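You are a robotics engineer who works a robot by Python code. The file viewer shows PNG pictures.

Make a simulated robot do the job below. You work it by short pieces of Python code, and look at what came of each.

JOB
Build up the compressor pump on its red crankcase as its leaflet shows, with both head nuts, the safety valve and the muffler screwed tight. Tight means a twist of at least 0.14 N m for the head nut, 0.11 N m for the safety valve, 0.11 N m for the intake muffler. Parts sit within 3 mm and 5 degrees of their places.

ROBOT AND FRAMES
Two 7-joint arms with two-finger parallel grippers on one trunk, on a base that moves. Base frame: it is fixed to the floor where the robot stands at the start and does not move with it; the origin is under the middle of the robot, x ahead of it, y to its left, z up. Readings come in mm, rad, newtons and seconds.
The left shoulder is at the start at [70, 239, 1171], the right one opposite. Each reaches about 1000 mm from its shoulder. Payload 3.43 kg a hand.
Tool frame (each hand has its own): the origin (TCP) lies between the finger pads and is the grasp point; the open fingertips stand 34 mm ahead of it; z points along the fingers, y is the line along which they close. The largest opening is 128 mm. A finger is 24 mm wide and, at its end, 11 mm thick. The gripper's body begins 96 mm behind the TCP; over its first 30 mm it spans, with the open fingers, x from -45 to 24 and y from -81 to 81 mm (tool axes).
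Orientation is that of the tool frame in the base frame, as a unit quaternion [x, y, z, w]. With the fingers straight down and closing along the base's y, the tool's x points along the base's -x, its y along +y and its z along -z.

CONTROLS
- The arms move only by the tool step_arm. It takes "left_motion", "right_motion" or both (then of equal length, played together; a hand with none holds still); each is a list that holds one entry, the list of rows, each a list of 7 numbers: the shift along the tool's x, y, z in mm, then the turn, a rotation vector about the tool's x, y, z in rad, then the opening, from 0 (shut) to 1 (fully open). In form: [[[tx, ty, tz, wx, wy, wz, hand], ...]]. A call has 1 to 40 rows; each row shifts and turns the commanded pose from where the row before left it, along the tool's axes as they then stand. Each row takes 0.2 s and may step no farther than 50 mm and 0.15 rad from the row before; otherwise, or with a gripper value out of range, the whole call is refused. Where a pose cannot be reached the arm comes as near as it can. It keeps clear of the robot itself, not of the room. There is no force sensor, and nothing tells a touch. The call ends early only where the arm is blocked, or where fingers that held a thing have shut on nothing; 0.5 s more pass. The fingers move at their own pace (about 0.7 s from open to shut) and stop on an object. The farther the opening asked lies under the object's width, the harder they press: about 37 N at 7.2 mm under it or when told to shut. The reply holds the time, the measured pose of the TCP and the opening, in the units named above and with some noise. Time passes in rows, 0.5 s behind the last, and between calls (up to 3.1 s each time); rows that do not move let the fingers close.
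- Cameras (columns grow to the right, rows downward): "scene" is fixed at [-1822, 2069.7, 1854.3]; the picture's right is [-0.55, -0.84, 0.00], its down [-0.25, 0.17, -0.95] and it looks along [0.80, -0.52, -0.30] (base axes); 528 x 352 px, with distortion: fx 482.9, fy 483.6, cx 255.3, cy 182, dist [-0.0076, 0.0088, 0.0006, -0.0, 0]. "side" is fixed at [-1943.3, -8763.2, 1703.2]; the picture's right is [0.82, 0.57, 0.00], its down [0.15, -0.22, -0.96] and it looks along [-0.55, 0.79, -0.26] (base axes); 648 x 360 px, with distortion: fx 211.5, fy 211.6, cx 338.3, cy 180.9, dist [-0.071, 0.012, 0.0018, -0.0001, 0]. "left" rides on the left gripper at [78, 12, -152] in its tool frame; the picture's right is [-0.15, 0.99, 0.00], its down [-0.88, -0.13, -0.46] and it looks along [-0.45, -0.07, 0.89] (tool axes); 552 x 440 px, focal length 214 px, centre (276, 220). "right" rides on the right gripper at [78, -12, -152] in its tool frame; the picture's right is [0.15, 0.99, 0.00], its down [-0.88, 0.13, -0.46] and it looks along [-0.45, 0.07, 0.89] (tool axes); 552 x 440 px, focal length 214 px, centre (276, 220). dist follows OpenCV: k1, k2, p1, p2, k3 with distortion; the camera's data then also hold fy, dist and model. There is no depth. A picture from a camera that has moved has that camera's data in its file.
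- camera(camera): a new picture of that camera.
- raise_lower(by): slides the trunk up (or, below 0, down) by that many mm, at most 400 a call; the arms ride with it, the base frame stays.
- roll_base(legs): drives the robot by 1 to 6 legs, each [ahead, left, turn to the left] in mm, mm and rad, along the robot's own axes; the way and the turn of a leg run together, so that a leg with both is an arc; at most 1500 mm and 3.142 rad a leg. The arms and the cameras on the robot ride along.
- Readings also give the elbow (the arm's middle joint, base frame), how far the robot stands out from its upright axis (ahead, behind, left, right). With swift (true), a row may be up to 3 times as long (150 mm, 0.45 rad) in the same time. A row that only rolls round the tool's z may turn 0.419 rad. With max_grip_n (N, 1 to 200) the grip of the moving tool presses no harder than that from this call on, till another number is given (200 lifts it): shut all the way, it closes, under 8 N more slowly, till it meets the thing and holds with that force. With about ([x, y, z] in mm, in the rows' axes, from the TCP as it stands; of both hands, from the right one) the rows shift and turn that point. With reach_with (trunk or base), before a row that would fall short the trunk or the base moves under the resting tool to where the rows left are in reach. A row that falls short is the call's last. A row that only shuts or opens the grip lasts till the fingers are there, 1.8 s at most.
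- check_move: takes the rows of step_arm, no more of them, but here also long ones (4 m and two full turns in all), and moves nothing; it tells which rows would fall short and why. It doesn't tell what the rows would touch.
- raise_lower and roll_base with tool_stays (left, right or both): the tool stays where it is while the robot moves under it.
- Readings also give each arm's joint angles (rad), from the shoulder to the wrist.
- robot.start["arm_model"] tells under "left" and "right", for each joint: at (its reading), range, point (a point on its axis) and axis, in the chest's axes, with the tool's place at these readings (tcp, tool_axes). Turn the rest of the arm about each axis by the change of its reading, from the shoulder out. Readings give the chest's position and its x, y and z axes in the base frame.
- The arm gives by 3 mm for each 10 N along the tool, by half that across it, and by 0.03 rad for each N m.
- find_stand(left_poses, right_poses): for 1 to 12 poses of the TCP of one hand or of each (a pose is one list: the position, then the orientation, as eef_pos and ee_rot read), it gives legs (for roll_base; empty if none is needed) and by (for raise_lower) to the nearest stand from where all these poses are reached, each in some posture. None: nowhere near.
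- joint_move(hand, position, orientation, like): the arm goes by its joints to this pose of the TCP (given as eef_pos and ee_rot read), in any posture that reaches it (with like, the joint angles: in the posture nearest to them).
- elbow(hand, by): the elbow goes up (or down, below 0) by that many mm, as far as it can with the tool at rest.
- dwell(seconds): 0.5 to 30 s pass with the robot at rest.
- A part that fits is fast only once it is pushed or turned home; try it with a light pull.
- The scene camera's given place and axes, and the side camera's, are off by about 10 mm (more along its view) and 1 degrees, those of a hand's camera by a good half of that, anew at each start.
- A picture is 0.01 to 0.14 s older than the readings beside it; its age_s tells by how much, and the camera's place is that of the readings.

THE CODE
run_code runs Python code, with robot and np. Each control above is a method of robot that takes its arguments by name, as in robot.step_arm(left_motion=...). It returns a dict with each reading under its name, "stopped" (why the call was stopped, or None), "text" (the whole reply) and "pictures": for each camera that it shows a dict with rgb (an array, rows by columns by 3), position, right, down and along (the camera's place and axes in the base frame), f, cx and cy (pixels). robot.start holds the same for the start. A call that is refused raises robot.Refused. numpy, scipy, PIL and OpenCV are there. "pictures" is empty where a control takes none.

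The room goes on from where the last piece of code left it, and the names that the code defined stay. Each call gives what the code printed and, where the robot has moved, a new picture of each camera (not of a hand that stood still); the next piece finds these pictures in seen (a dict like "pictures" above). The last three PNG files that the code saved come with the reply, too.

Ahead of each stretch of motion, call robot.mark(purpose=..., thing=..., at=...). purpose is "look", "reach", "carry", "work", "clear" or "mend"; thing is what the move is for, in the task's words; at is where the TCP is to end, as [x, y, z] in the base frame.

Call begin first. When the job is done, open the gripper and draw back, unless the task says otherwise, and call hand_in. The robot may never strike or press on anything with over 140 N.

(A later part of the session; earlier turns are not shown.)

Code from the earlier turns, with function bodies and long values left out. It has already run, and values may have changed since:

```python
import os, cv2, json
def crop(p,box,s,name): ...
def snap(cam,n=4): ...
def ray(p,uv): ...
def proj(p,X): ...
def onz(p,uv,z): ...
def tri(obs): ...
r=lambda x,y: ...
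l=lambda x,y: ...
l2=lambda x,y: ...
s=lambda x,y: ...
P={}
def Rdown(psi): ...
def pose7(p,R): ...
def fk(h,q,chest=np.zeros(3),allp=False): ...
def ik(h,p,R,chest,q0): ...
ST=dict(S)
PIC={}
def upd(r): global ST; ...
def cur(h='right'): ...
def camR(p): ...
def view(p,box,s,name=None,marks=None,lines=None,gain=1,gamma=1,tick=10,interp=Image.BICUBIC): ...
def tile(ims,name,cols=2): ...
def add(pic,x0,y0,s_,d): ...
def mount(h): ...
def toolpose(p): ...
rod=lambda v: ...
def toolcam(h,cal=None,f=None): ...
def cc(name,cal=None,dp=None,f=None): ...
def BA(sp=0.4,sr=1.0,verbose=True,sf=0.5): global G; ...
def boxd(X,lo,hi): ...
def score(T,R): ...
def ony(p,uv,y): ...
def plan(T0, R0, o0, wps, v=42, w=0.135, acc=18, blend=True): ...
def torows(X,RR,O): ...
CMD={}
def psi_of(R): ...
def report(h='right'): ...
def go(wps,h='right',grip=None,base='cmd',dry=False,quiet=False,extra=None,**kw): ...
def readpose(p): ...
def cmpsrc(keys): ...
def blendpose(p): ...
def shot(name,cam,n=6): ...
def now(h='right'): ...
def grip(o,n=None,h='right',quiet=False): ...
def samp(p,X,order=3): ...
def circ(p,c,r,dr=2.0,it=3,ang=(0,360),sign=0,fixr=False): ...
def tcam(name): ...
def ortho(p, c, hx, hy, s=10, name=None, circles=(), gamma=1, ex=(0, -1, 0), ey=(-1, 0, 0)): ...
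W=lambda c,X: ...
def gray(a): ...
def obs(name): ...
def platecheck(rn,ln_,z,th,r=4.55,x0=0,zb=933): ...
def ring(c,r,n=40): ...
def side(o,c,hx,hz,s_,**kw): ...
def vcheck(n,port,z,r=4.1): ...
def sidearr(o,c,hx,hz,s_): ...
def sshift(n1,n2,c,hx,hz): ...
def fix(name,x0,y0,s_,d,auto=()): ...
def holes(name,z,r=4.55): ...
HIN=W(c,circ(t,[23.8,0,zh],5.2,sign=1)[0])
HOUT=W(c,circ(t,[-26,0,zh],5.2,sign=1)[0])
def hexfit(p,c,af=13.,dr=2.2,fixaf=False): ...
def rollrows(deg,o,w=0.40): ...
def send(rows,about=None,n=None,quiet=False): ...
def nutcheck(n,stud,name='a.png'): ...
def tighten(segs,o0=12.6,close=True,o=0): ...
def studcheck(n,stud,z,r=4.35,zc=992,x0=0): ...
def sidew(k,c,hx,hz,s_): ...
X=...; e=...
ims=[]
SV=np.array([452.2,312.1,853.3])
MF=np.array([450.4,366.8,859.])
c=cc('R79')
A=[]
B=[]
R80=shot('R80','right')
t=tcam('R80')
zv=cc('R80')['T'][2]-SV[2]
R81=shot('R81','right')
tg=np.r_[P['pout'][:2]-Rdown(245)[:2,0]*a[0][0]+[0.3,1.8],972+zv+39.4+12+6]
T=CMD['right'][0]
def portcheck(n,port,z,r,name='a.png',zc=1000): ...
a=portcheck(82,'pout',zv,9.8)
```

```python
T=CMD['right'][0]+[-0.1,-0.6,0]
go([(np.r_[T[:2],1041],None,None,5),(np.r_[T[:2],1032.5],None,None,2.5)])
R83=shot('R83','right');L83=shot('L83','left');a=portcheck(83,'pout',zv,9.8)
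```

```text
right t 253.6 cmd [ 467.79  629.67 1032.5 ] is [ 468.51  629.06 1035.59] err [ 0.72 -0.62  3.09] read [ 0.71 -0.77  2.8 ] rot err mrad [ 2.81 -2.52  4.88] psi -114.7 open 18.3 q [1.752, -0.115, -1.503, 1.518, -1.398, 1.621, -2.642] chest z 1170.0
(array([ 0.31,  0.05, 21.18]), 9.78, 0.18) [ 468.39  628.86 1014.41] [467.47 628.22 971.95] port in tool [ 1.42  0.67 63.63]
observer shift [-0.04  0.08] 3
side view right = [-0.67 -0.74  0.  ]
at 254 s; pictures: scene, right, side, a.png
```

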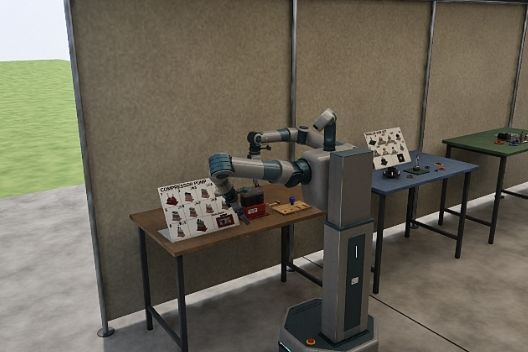

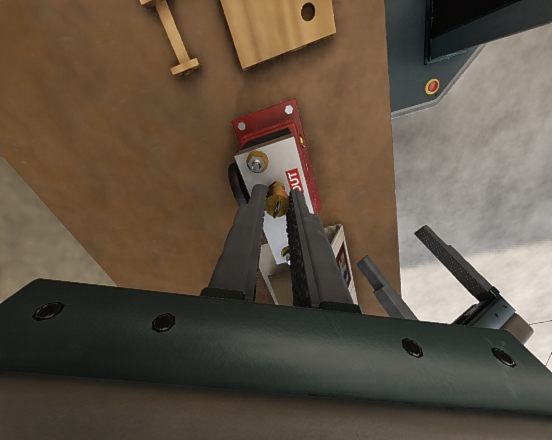

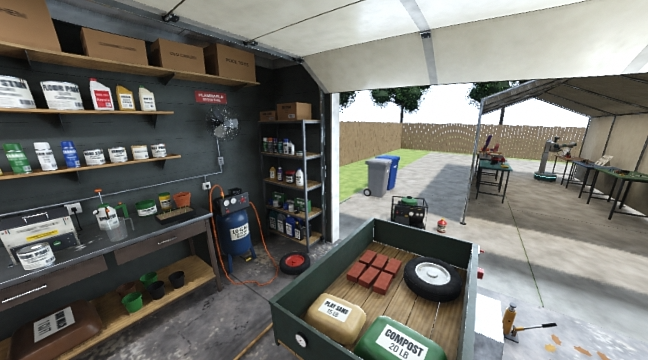

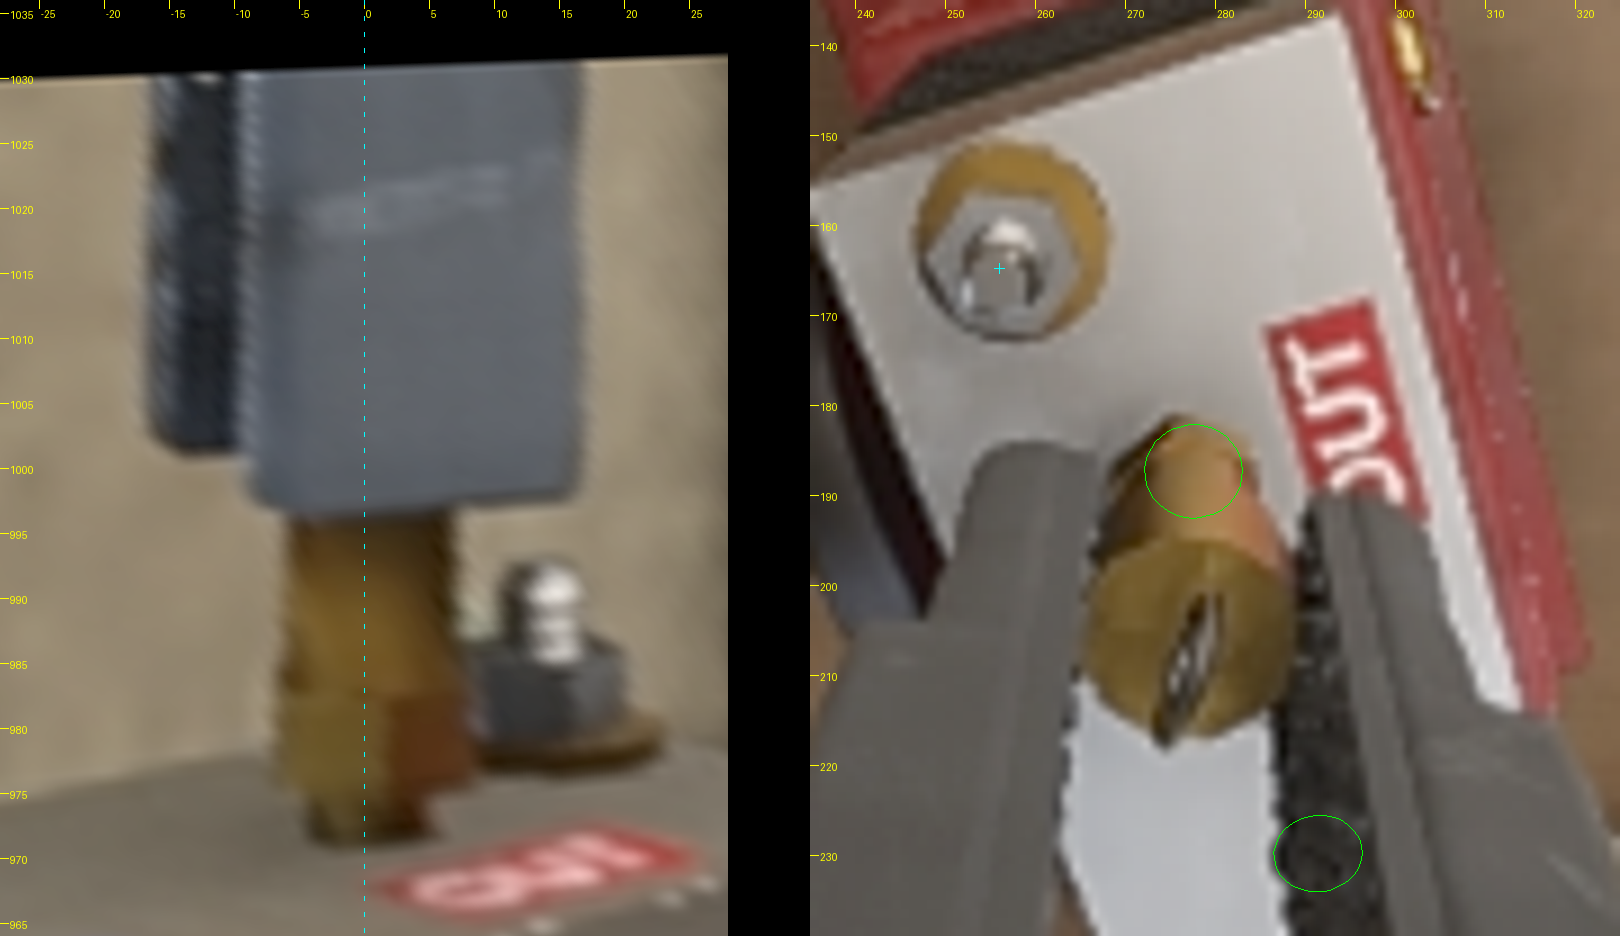

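```python
robot.mark(purpose='work',thing='safety valve',at=[467.5,628.5,1032])
send(rollrows(300,0.05,0.36))
def svview(n,port='pout',z=None):
    shot('R%d'%n,'right');shot('L%d'%n,'left')
    return [side(obs('L%d'%n),np.r_[P[port][:2],986],20,20,11,gamma=0.7),view(PIC['R%d'%n],(250,172,305,227),8,gamma=0.6)]
ims=svview(84);tile(ims,'a.png')
```

```text
right t 257.4 cmd [ 467.79  629.67 1032.5 ] is [ 466.43  628.74 1034.2 ] err [-1.36 -0.93  1.7 ] read [-1.49 -0.87  1.6 ] rot err mrad [3.42 1.64 3.99] psi -54.8 open 18.3 q [2.169, -0.19, -2.004, 1.52, -0.887, 1.134, 2.372] chest z 1171.3
observer shift [-0.15  0.17] 3
side view right = [-0.67 -0.74  0.  ]
at 257 s; pictures: scene, right, side, a.png
```

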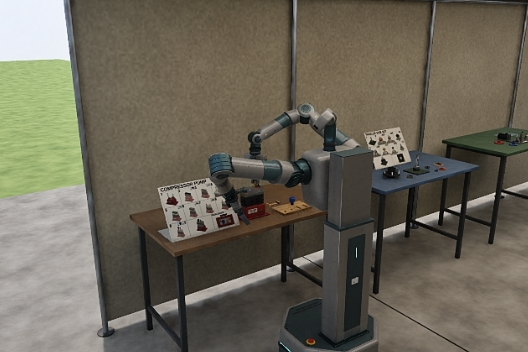

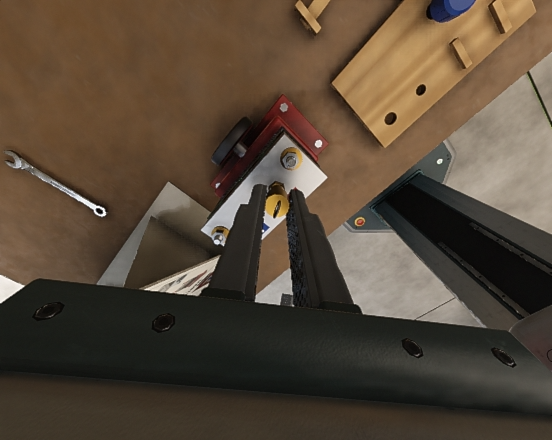

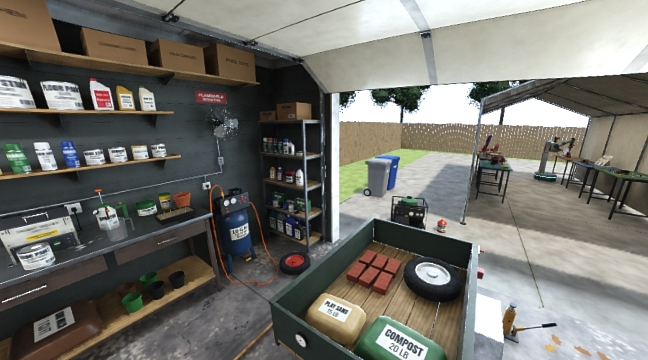

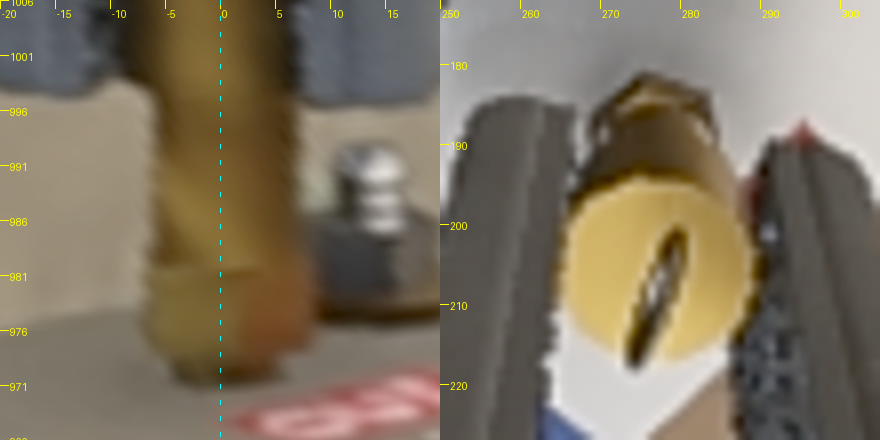

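```python
send([[0,0,0,0,0,0,0.225]]+rollrows(-300,0.225))
ims=svview(85)
send([[0,0,0,0,0,0,0.05]]+rollrows(300,0.05))
ims+=svview(86);tile(ims,'a.png')
```

```text
right t 261.3 cmd [ 467.79  629.67 1032.5 ] is [ 467.17  628.32 1032.16] err [-0.62 -1.35 -0.34] read [-0.99 -1.57 -0.4 ] rot err mrad [-2.48 -1.1   6.  ] psi -114.7 open 28.3 q [1.738, -0.117, -1.494, 1.52, -1.412, 1.635, -2.641] chest z 1171.6
observer shift [0.05 0.29] 3
side view right = [-0.67 -0.74  0.  ]
right t 265.2 cmd [ 467.79  629.67 1032.5 ] is [ 467.45  627.38 1032.01] err [-0.34 -2.3  -0.49] read [-0.39 -2.67 -0.4 ] rot err mrad [ 1.73 -0.6   8.08] psi -54.5 open 18.1 q [2.159, -0.19, -1.998, 1.52, -0.899, 1.14, 2.377] chest z 1169.2
observer shift [0.03 0.25] 3
side view right = [-0.67 -0.74  0.  ]
at 265 s; pictures: scene, right, side, a.png
```

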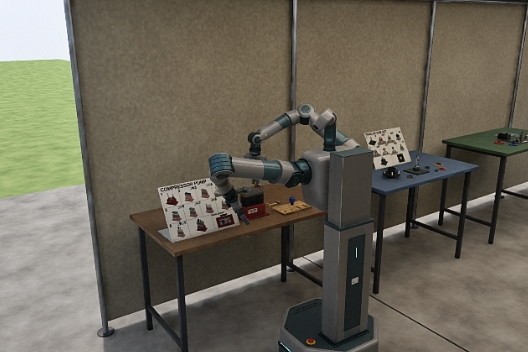

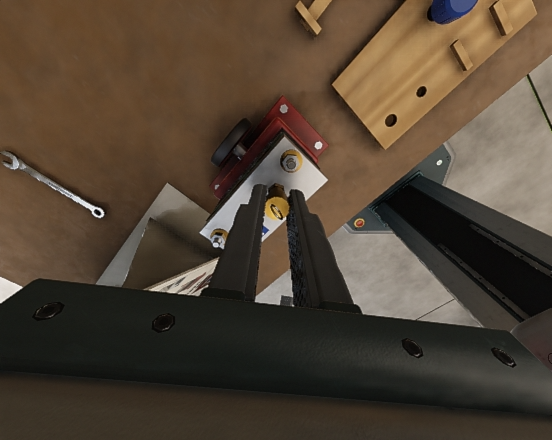

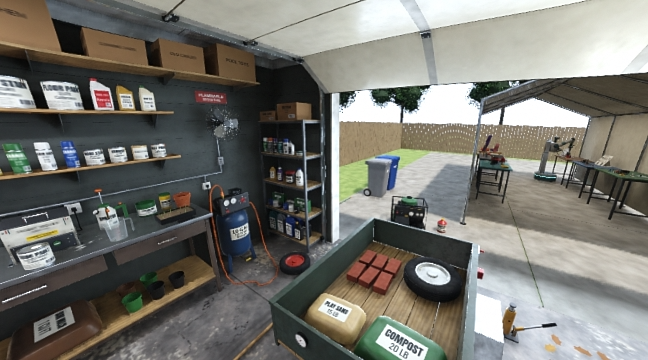

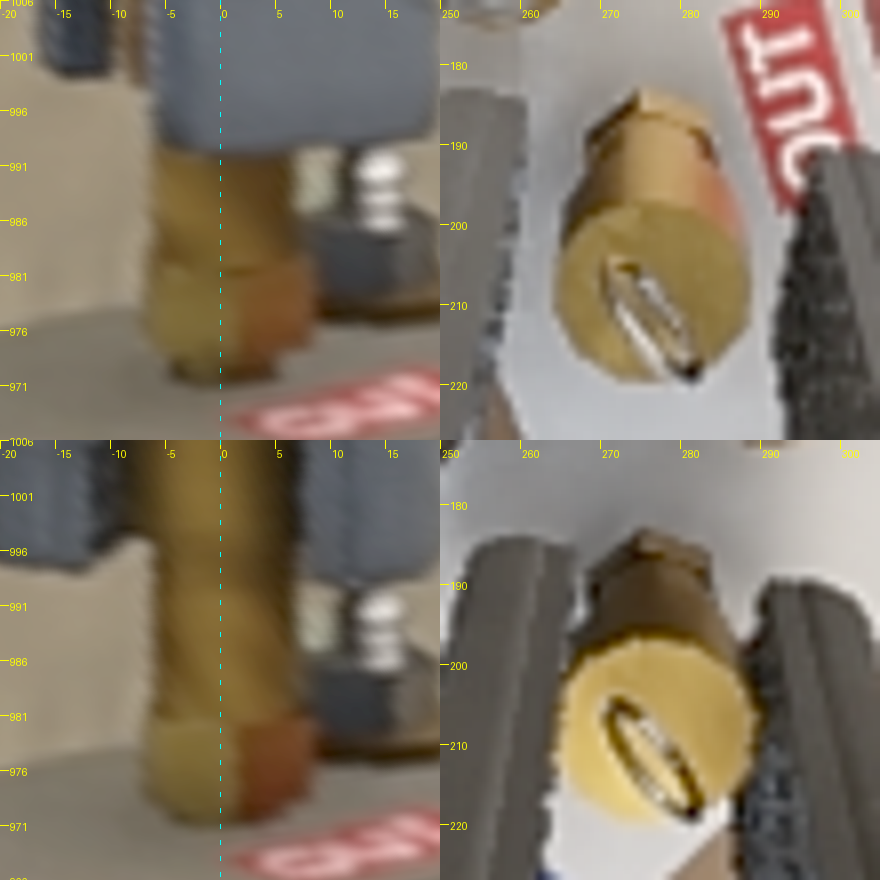

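```python
send([[-0.7,0,0,0,0,0,0.225],[0,0,0,0,0,0,0.225]]+rollrows(-300,0.225))
ims=svview(87)
send([[0,0,0,0,0,0,0.05]]+rollrows(300,0.05))
ims+=svview(88);tile(ims,'a.png')
```

```text
right t 269.4 cmd [ 467.38  630.25 1032.5 ] is [ 466.93  628.41 1033.25] err [-0.45 -1.84  0.75] read [-0.68 -2.15  0.8 ] rot err mrad [1.09 1.09 3.95] psi -114.8 open 29.4 q [1.735, -0.117, -1.485, 1.52, -1.412, 1.641, -2.635] chest z 1169.1
observer shift [-0.01  0.24] 3
side view right = [-0.67 -0.74  0.  ]
right t 273.3 cmd [ 467.38  630.25 1032.5 ] is [ 468.64  627.28 1030.97] err [ 1.26 -2.96 -1.53] read [ 1.12 -3.35 -1.8 ] rot err mrad [ 1.82 -1.12 -0.9 ] psi -55.1 open 18.3 q [2.15, -0.185, -1.983, 1.524, -0.92, 1.152, 2.4] chest z 1171.5
observer shift [0.11 0.21] 3
side view right = [-0.67 -0.74  0.  ]
at 273 s; pictures: scene, side, a.png
```

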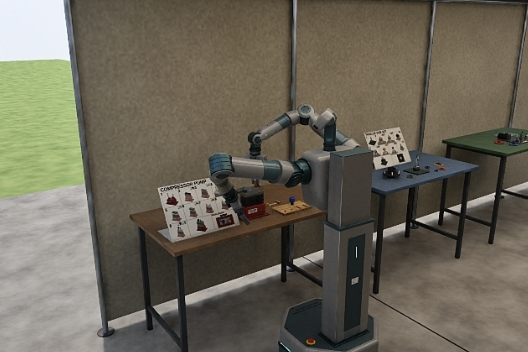

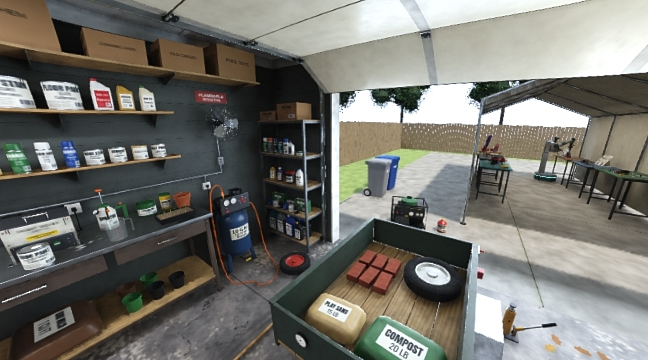

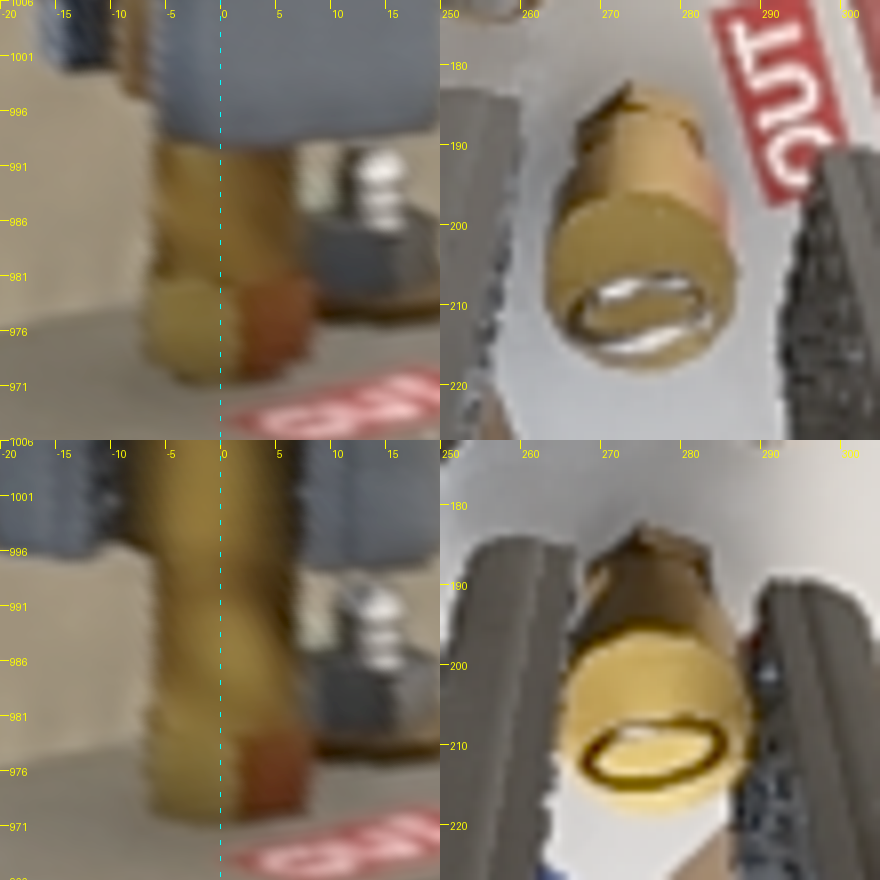

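```python
send([[0,0,0,0,0,0,0.225]]+rollrows(-280,0.225))
ims=svview(89)
send([[0,0,0,0,0,0,0.05]]+rollrows(110,0.05,0.33))
ims+=svview(90);tile(ims,'a.png')
```

```text
right t 277.2 cmd [ 467.38  630.25 1032.5 ] is [ 467.78  627.93 1032.89] err [ 0.39 -2.32  0.39] read [ 0.42 -2.95  0.2 ] rot err mrad [-2.82  1.35  0.77] psi -135.0 open 29.5 q [1.744, -0.119, -1.499, 1.518, -1.405, 1.63, -2.288] chest z 1172.0
observer shift [0.01 0.31] 3
side view right = [-0.67 -0.74  0.  ]
right t 279.7 cmd [ 467.38  630.25 1032.5 ] is [ 468.19  627.48 1032.38] err [ 0.81 -2.76 -0.12] read [ 0.82 -3.05 -0.3 ] rot err mrad [-2.83 -1.85  1.23] psi 115.1 open 18.3 q [1.855, -0.117, -1.63, 1.52, -1.288, 1.496, -0.398] chest z 1171.3
observer shift [0.06 0.15] 3
side view right = [-0.67 -0.74  0.  ]
at 280 s; pictures: scene, right, side, a.png
```

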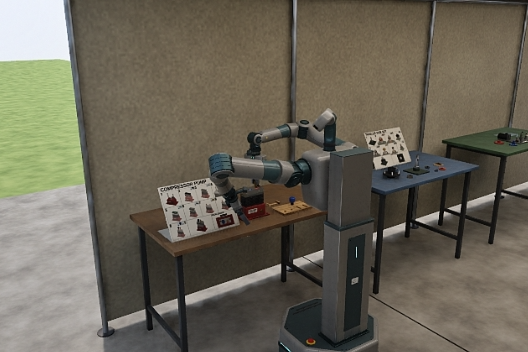

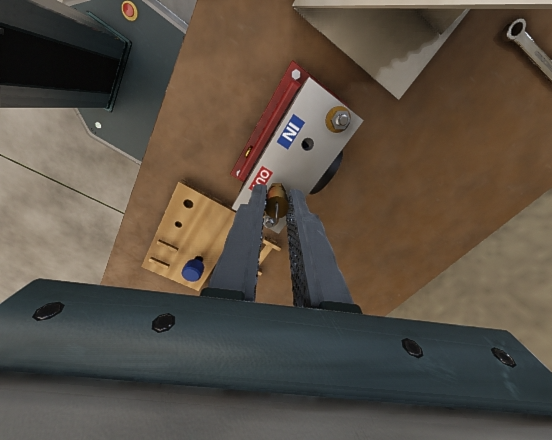

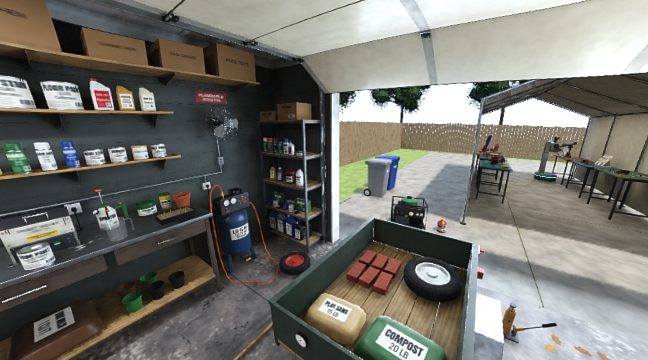

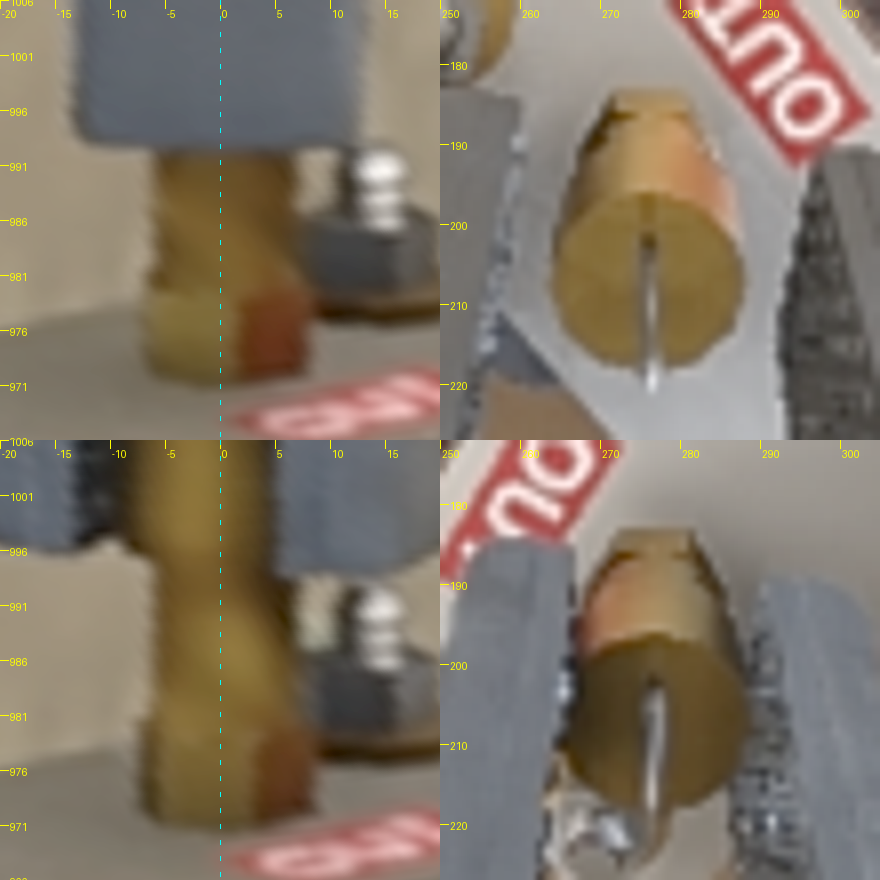

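```python
send(rollrows(140,0.05,0.3))
ims=svview(91);tile(ims,'a.png')
```

```text
right t 282.1 cmd [ 467.38  630.25 1032.5 ] is [ 467.7   627.63 1032.49] err [ 0.31 -2.62 -0.01] read [ 0.42 -2.95 -0.2 ] rot err mrad [ 0.18  3.31 15.04] psi -24.1 open 18.2 q [2.079, -0.161, -1.899, 1.517, -1.012, 1.234, 1.909] chest z 1171.7
observer shift [-0.09  0.21] 3
side view right = [-0.67 -0.74  0.  ]
at 282 s; pictures: scene, right, side, a.png
```

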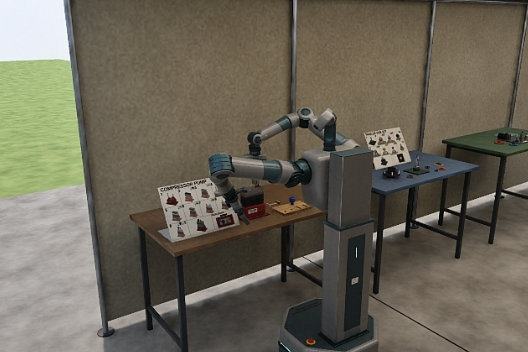

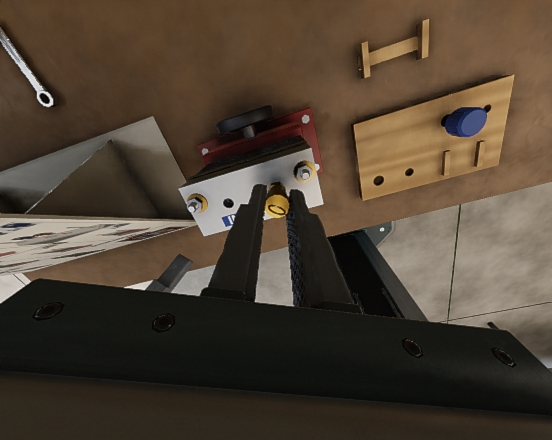

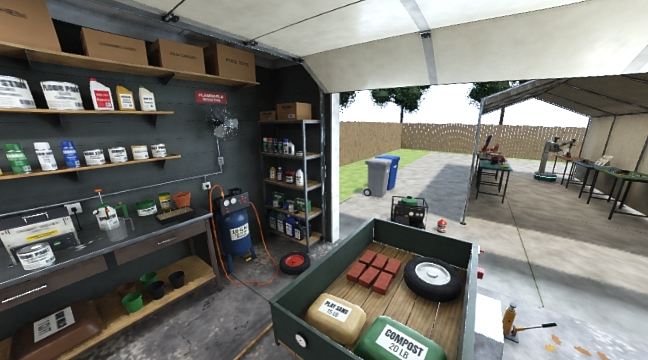

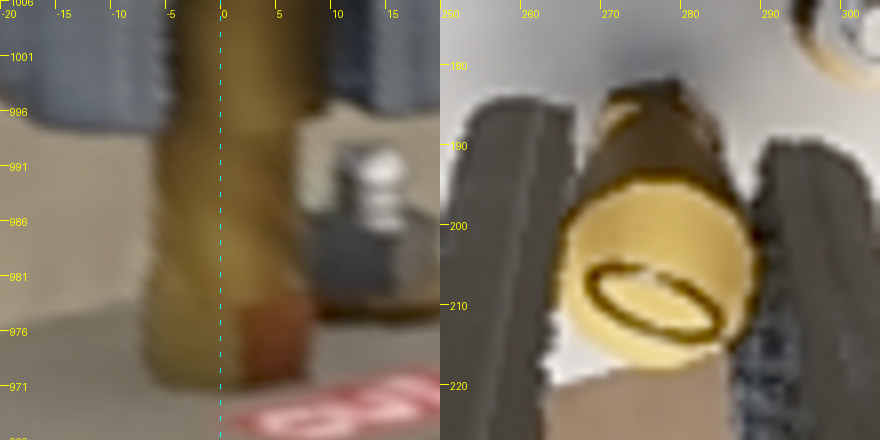

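```python
robot.mark(purpose='clear',thing='safety valve',at=[467,630,1080])
grip(0.235,quiet=True)
T=CMD['right'][0]
go([(np.r_[T[:2],1070],None,None,30),([466,620,1080],Rdown(-21),None)],quiet=True)
robot.mark(purpose='reach',thing='intake muffler',at=[450.5,369,877.5])
go([([459,500,1060],Rdown(35),0.33),([451,380,970],Rdown(93),0.4),([450.3,369.3,922],Rdown(100),0.4)])
R92=shot('R92','right');L92=shot('L92','left')
c=cc('R92');a=circ(c,MF,18,dr=2.5);print(a,a[0]-c['T'])
view(c,(215,110,365,260),5,'a.png',gamma=0.7,lines=[proj(c,ring(a[0],a[1]))])
side(obs('L92'),[468,652,990],80,40,8,gamma=0.7).save('b.png')
```

```text
right t 288.4 cmd [450.3 369.3 922. ] is [451.01 366.59 923.59] err [ 0.71 -2.71  1.59] read [ 0.6 -3.1  1.3] rot err mrad [-1.39  0.73  2.07] psi 100.1 open 51.2 q [1.763, 0.476, -1.836, 2.122, -1.518, 1.333, -0.138] chest z 1171.6
(array([450.41, 366.27, 859.  ]), 18.0, 0.13) [ -0.59  -0.32 -64.59]
observer shift [0.01 0.31] 3
side view right = [-0.63 -0.78  0.  ]
at 288 s; pictures: scene, right, side, a.png, b.png
```

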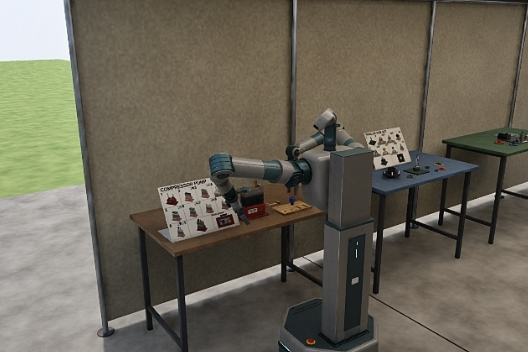

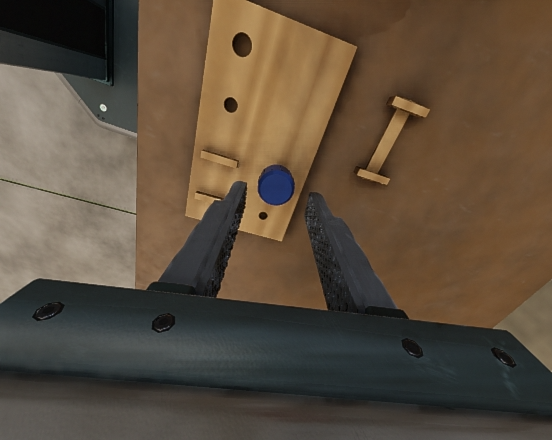

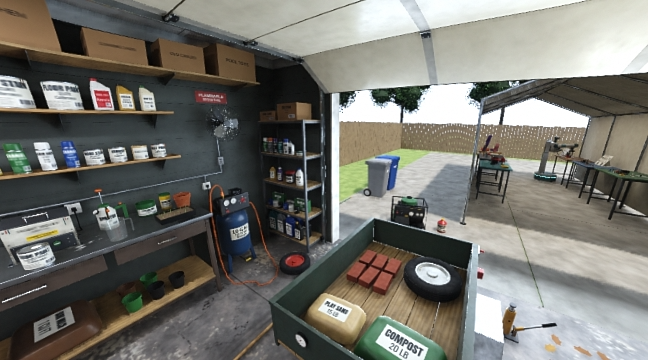

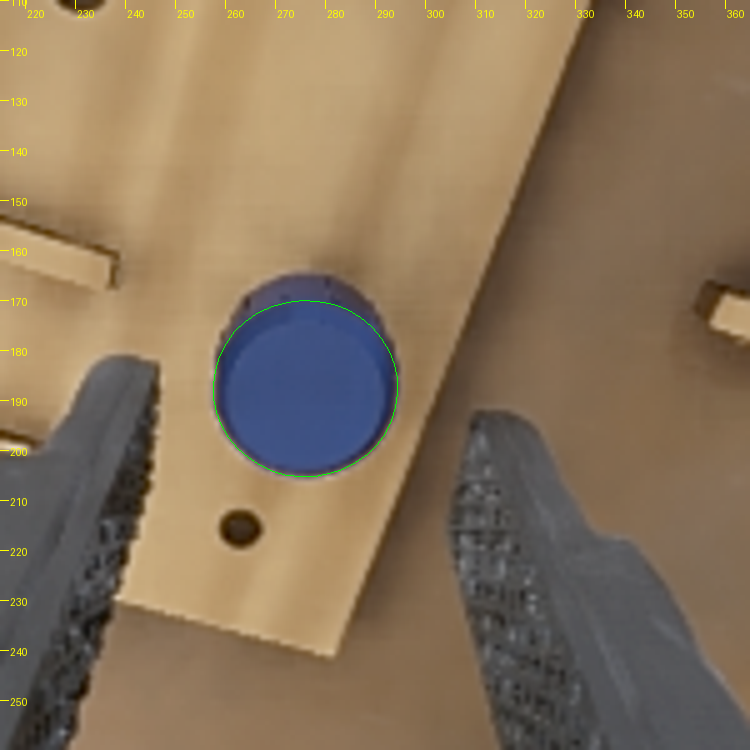

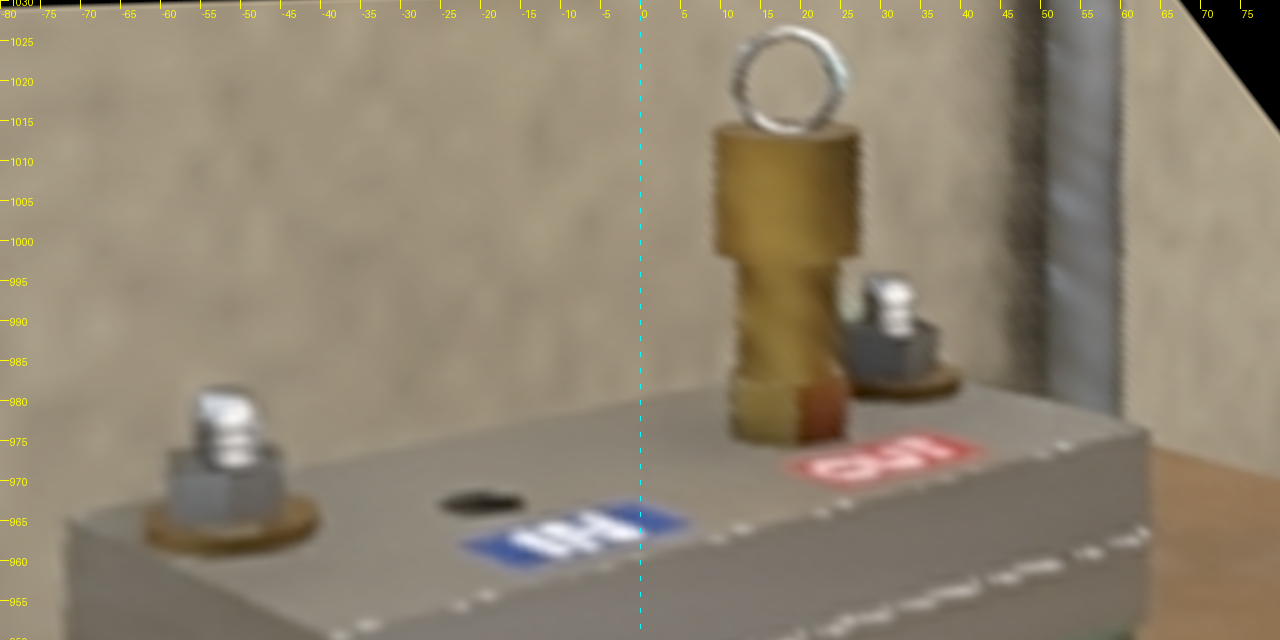

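```python
robot.mark(purpose='reach',thing='intake muffler',at=[449.3,368.9,877])
go([([449.3,368.9,895],None,0.37,16),([449.3,368.9,877],None,None,8)])
R93=shot('R93','right');t=tcam('R93');zm=cc('R93')['T'][2]-MF[2];a=circ(t,[0,0,zm],18,dr=2.5);print(a)
assert a[2]<0.45 and np.abs(a[0][:2]).max()<2.5
grip([0.3,0.18],22)
R94=shot('R94','right');a=circ(tcam('R94'),[0,0,zm],18,dr=2.5,ang=(100,260),fixr=True);print(a)
tile([view(R93,(240,165,315,240),9,gamma=0.6),view(R94,(240,165,315,240),9,gamma=0.6,lines=[proj(tcam('R94'),ring(a[0],18))])],'c.png')
assert 33<ST['right_opening']<38 and abs(a[0][0])<3
tg=np.r_[P['pin'][:2]-Rdown(245)[:2,0]*a[0][0]+[0.0,1.5],972+zm+45.1+8+7]
robot.mark(purpose='carry',thing='intake muffler',at=[float(tg[0]),float(tg[1]),1040])
T=CMD['right'][0]
go([(T+[0,0,15],None,None,10),(T+[0,0,70],None,None),([454,450,1060],Rdown(165),None),([460,575,1118],Rdown(215),None),(np.r_[tg[:2]+[-0.5,-8],1114],Rdown(240),None),(tg+[0,0,38],Rdown(245),None),(tg,None,None,16)])
R95=shot('R95','right');L95=shot('L95','left')
a=portcheck(95,'pin',zm,18)
```

```text
right t 289.8 cmd [449.3 368.9 877. ] is [449.85 367.1  879.28] err [ 0.55 -1.8   2.28] read [ 0.6 -2.5  2.2] rot err mrad [-2.54  2.33  1.82] psi 100.1 open 48.5 q [1.688, 0.464, -1.878, 2.112, -1.613, 1.302, -0.117] chest z 1171.6
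(array([-0.95,  0.31, 20.28]), 18.09, 0.11)
right t 290.7 cmd [449.3 368.9 877. ] is [450.23 366.61 879.24] err [ 0.93 -2.29  2.24] read [ 0.7 -3.   2.2] rot err mrad [0.66 0.49 1.81] psi 100.1 open 34.4 q [1.686, 0.468, -1.876, 2.112, -1.614, 1.3, -0.12] chest z 1171.6
(array([-0.48,  0.09, 20.28]), 18.0, 0.05)
right t 296.4 cmd [ 465.84  679.13 1052.38] is [ 466.21  678.68 1053.78] err [ 0.37 -0.44  1.4 ] read [ 0.06 -0.63  1.52] rot err mrad [-0.04 -2.09 -3.02] psi -115.2 open 34.4 q [1.782, -0.239, -1.482, 1.351, -1.384, 1.649, -2.674] chest z 1169.5
(array([-0.49,  0.08, 20.28]), 18.08, 0.21) [ 466.39  679.16 1033.5 ] [466.04 678.06 971.93] port in tool [ 0.7   0.04 81.85]
observer shift [-0.02  0.18] 3
side view right = [-0.58 -0.82  0.  ]
at 296 s; pictures: scene, right, side, c.png, a.png
```

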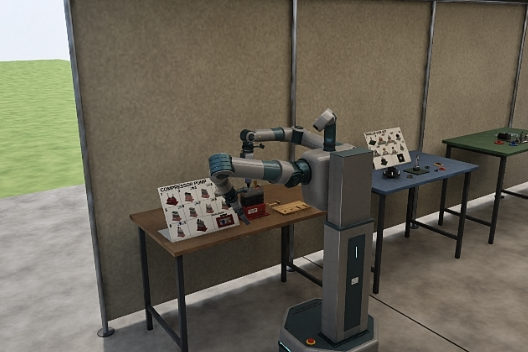

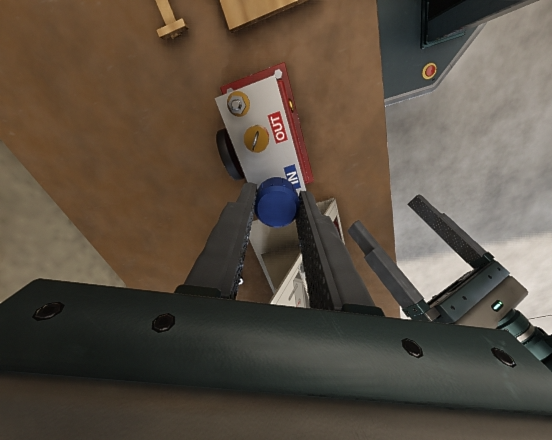

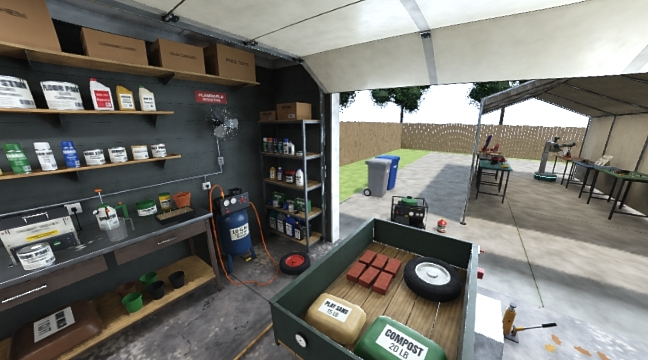

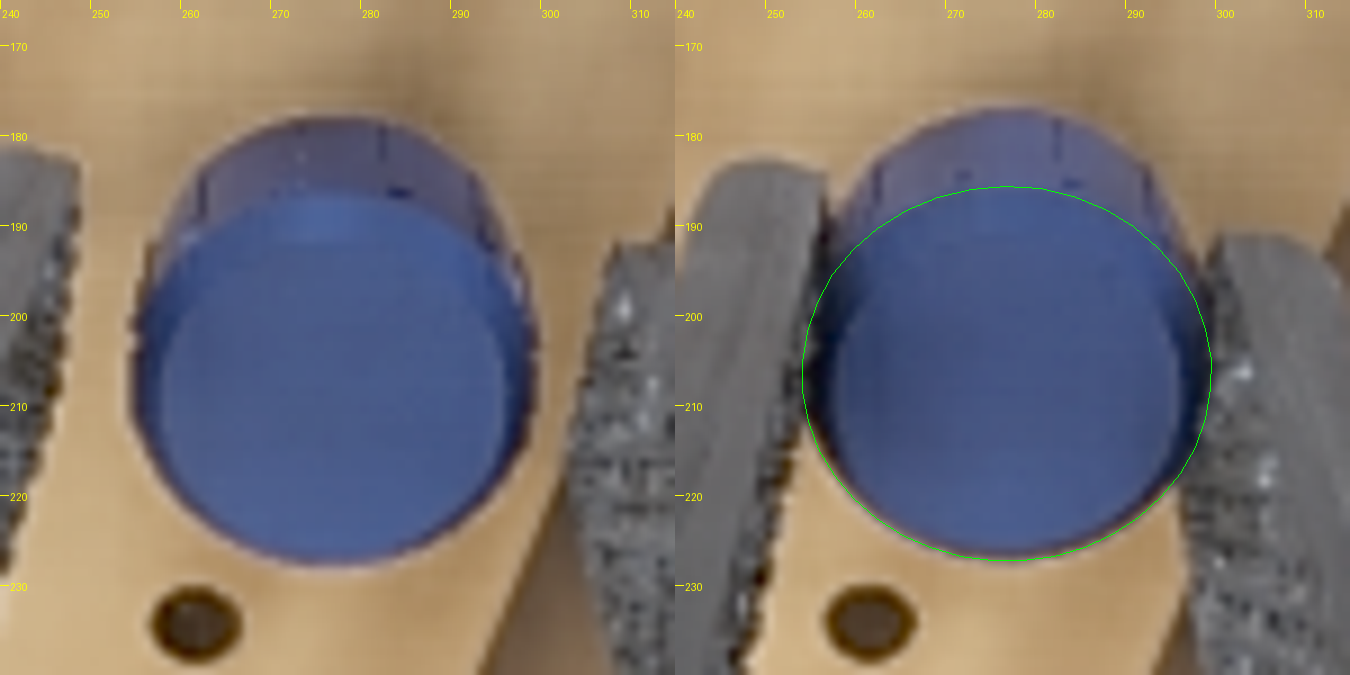

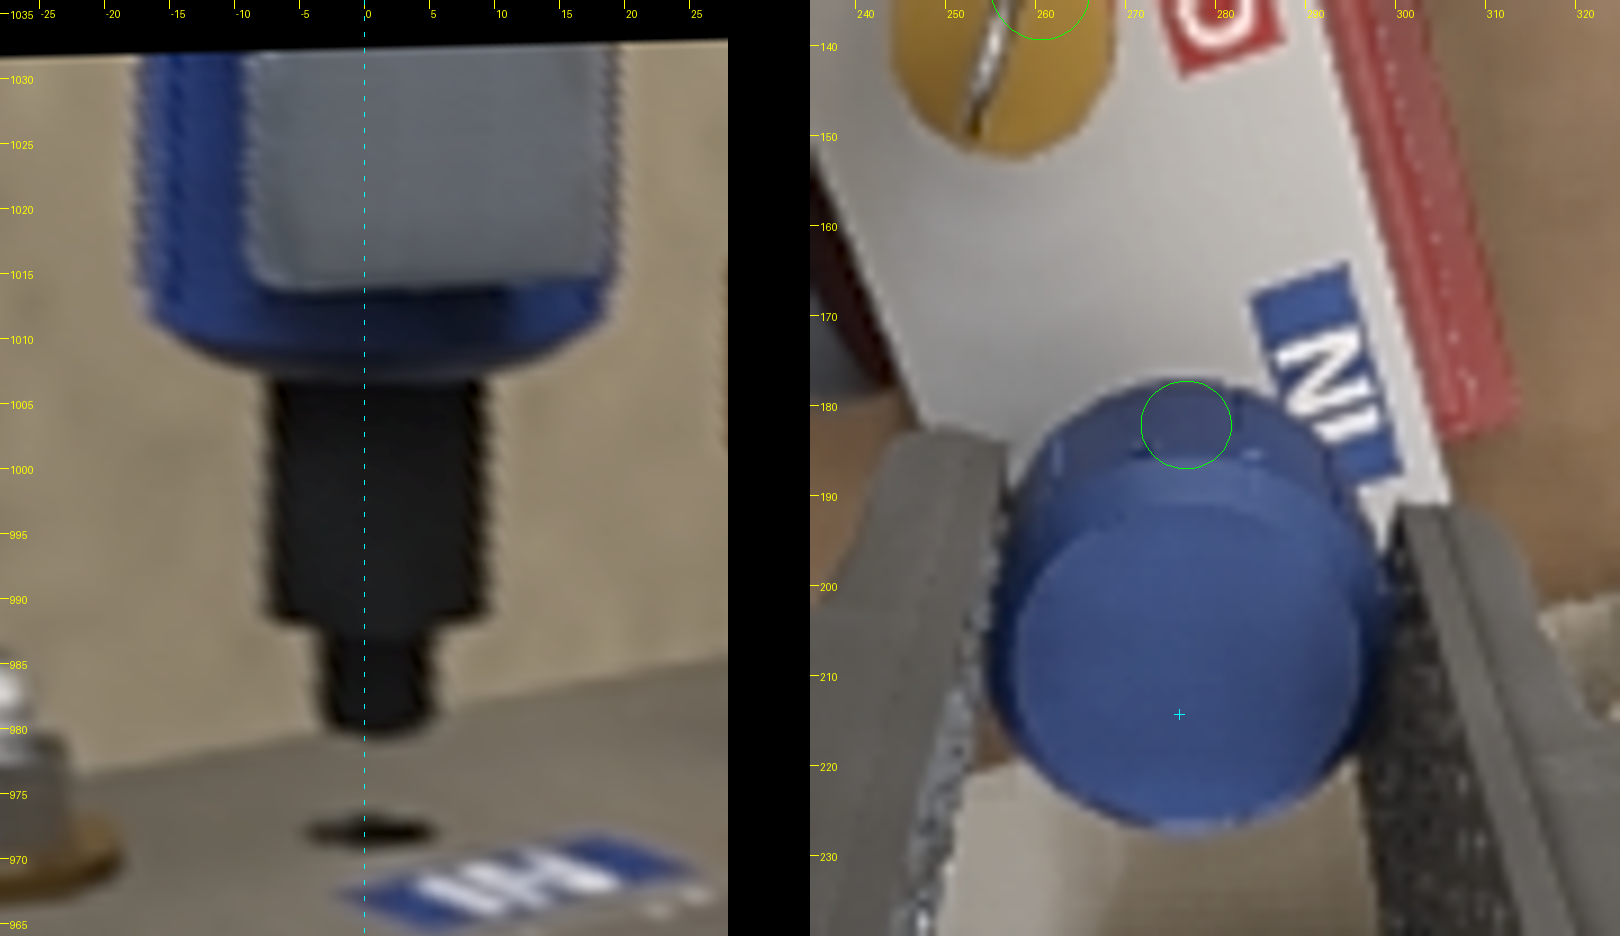

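```python
def toparr(p,c,hx,hy,s_=10):
    u=(np.arange(int(2*hx*s_))+0.5)/s_-hx;v=(np.arange(int(2*hy*s_))+0.5)/s_-hy
    return samp(p,np.array(c,float)+u[None,:,None]*np.array([1.,0,0])+v[:,None,None]*np.array([0,1.,0])).astype(np.float32)
c=cc('R95');est=[]
for k in('R56','R60','R64'):
    pk=circ(cc(k),P['pin'],5.25,sign=1)[0]
    for ctr,hx,hy in(([448,669,972],9,9),([450,628,972],9,17)):
        m=cv2.matchTemplate(toparr(c,ctr,hx+3,hy+3),toparr(cc(k),ctr,hx,hy),cv2.TM_CCOEFF_NORMED);_,v,_,l_=cv2.minMaxLoc(m)
        est.append(c['R'].T@(pk+[l_[0]/10-3,l_[1]/10-3,0]-c['T']));print(k,round(v,2),est[-1])
dy=np.median(est,0)[1]-0.08
assert abs(dy)<2
T=CMD['right'][0]+Rdown(245)@[-0.35,dy,0]
go([(np.r_[T[:2],1046],None,None,4),(np.r_[T[:2],1036.8],None,None,2.5)])
R96=shot('R96','right');L96=shot('L96','left');a=portcheck(96,'pin',zm,18)
```

```text
R56 0.97 [-0.17 -0.65 81.85]
R56 0.98 [-0.35 -0.56 81.85]
R60 0.96 [-0.23 -0.65 81.85]
R60 0.98 [-0.14 -0.47 81.85]
R64 0.96 [-0.03 -0.65 81.85]
R64 0.98 [ 0.15 -0.74 81.85]
right t 297.8 cmd [ 466.65  679.14 1036.8 ] is [ 465.27  677.35 1041.16] err [-1.38 -1.78  4.36] read [-1.45 -2.04  3.9 ] rot err mrad [ 3.37 -1.85 -2.58] psi -115.1 open 34.4 q [1.763, -0.236, -1.496, 1.363, -1.398, 1.632, -2.672] chest z 1169.6
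(array([-0.55,  0.03, 20.28]), 18.0, 0.18) [ 465.52  677.93 1020.89] [466.04 678.06 971.93] port in tool [-0.7  -0.38 69.23]
observer shift [-0.11  0.02] 3
side view right = [-0.58 -0.82  0.  ]
at 298 s; pictures: scene, right, side, a.png
```

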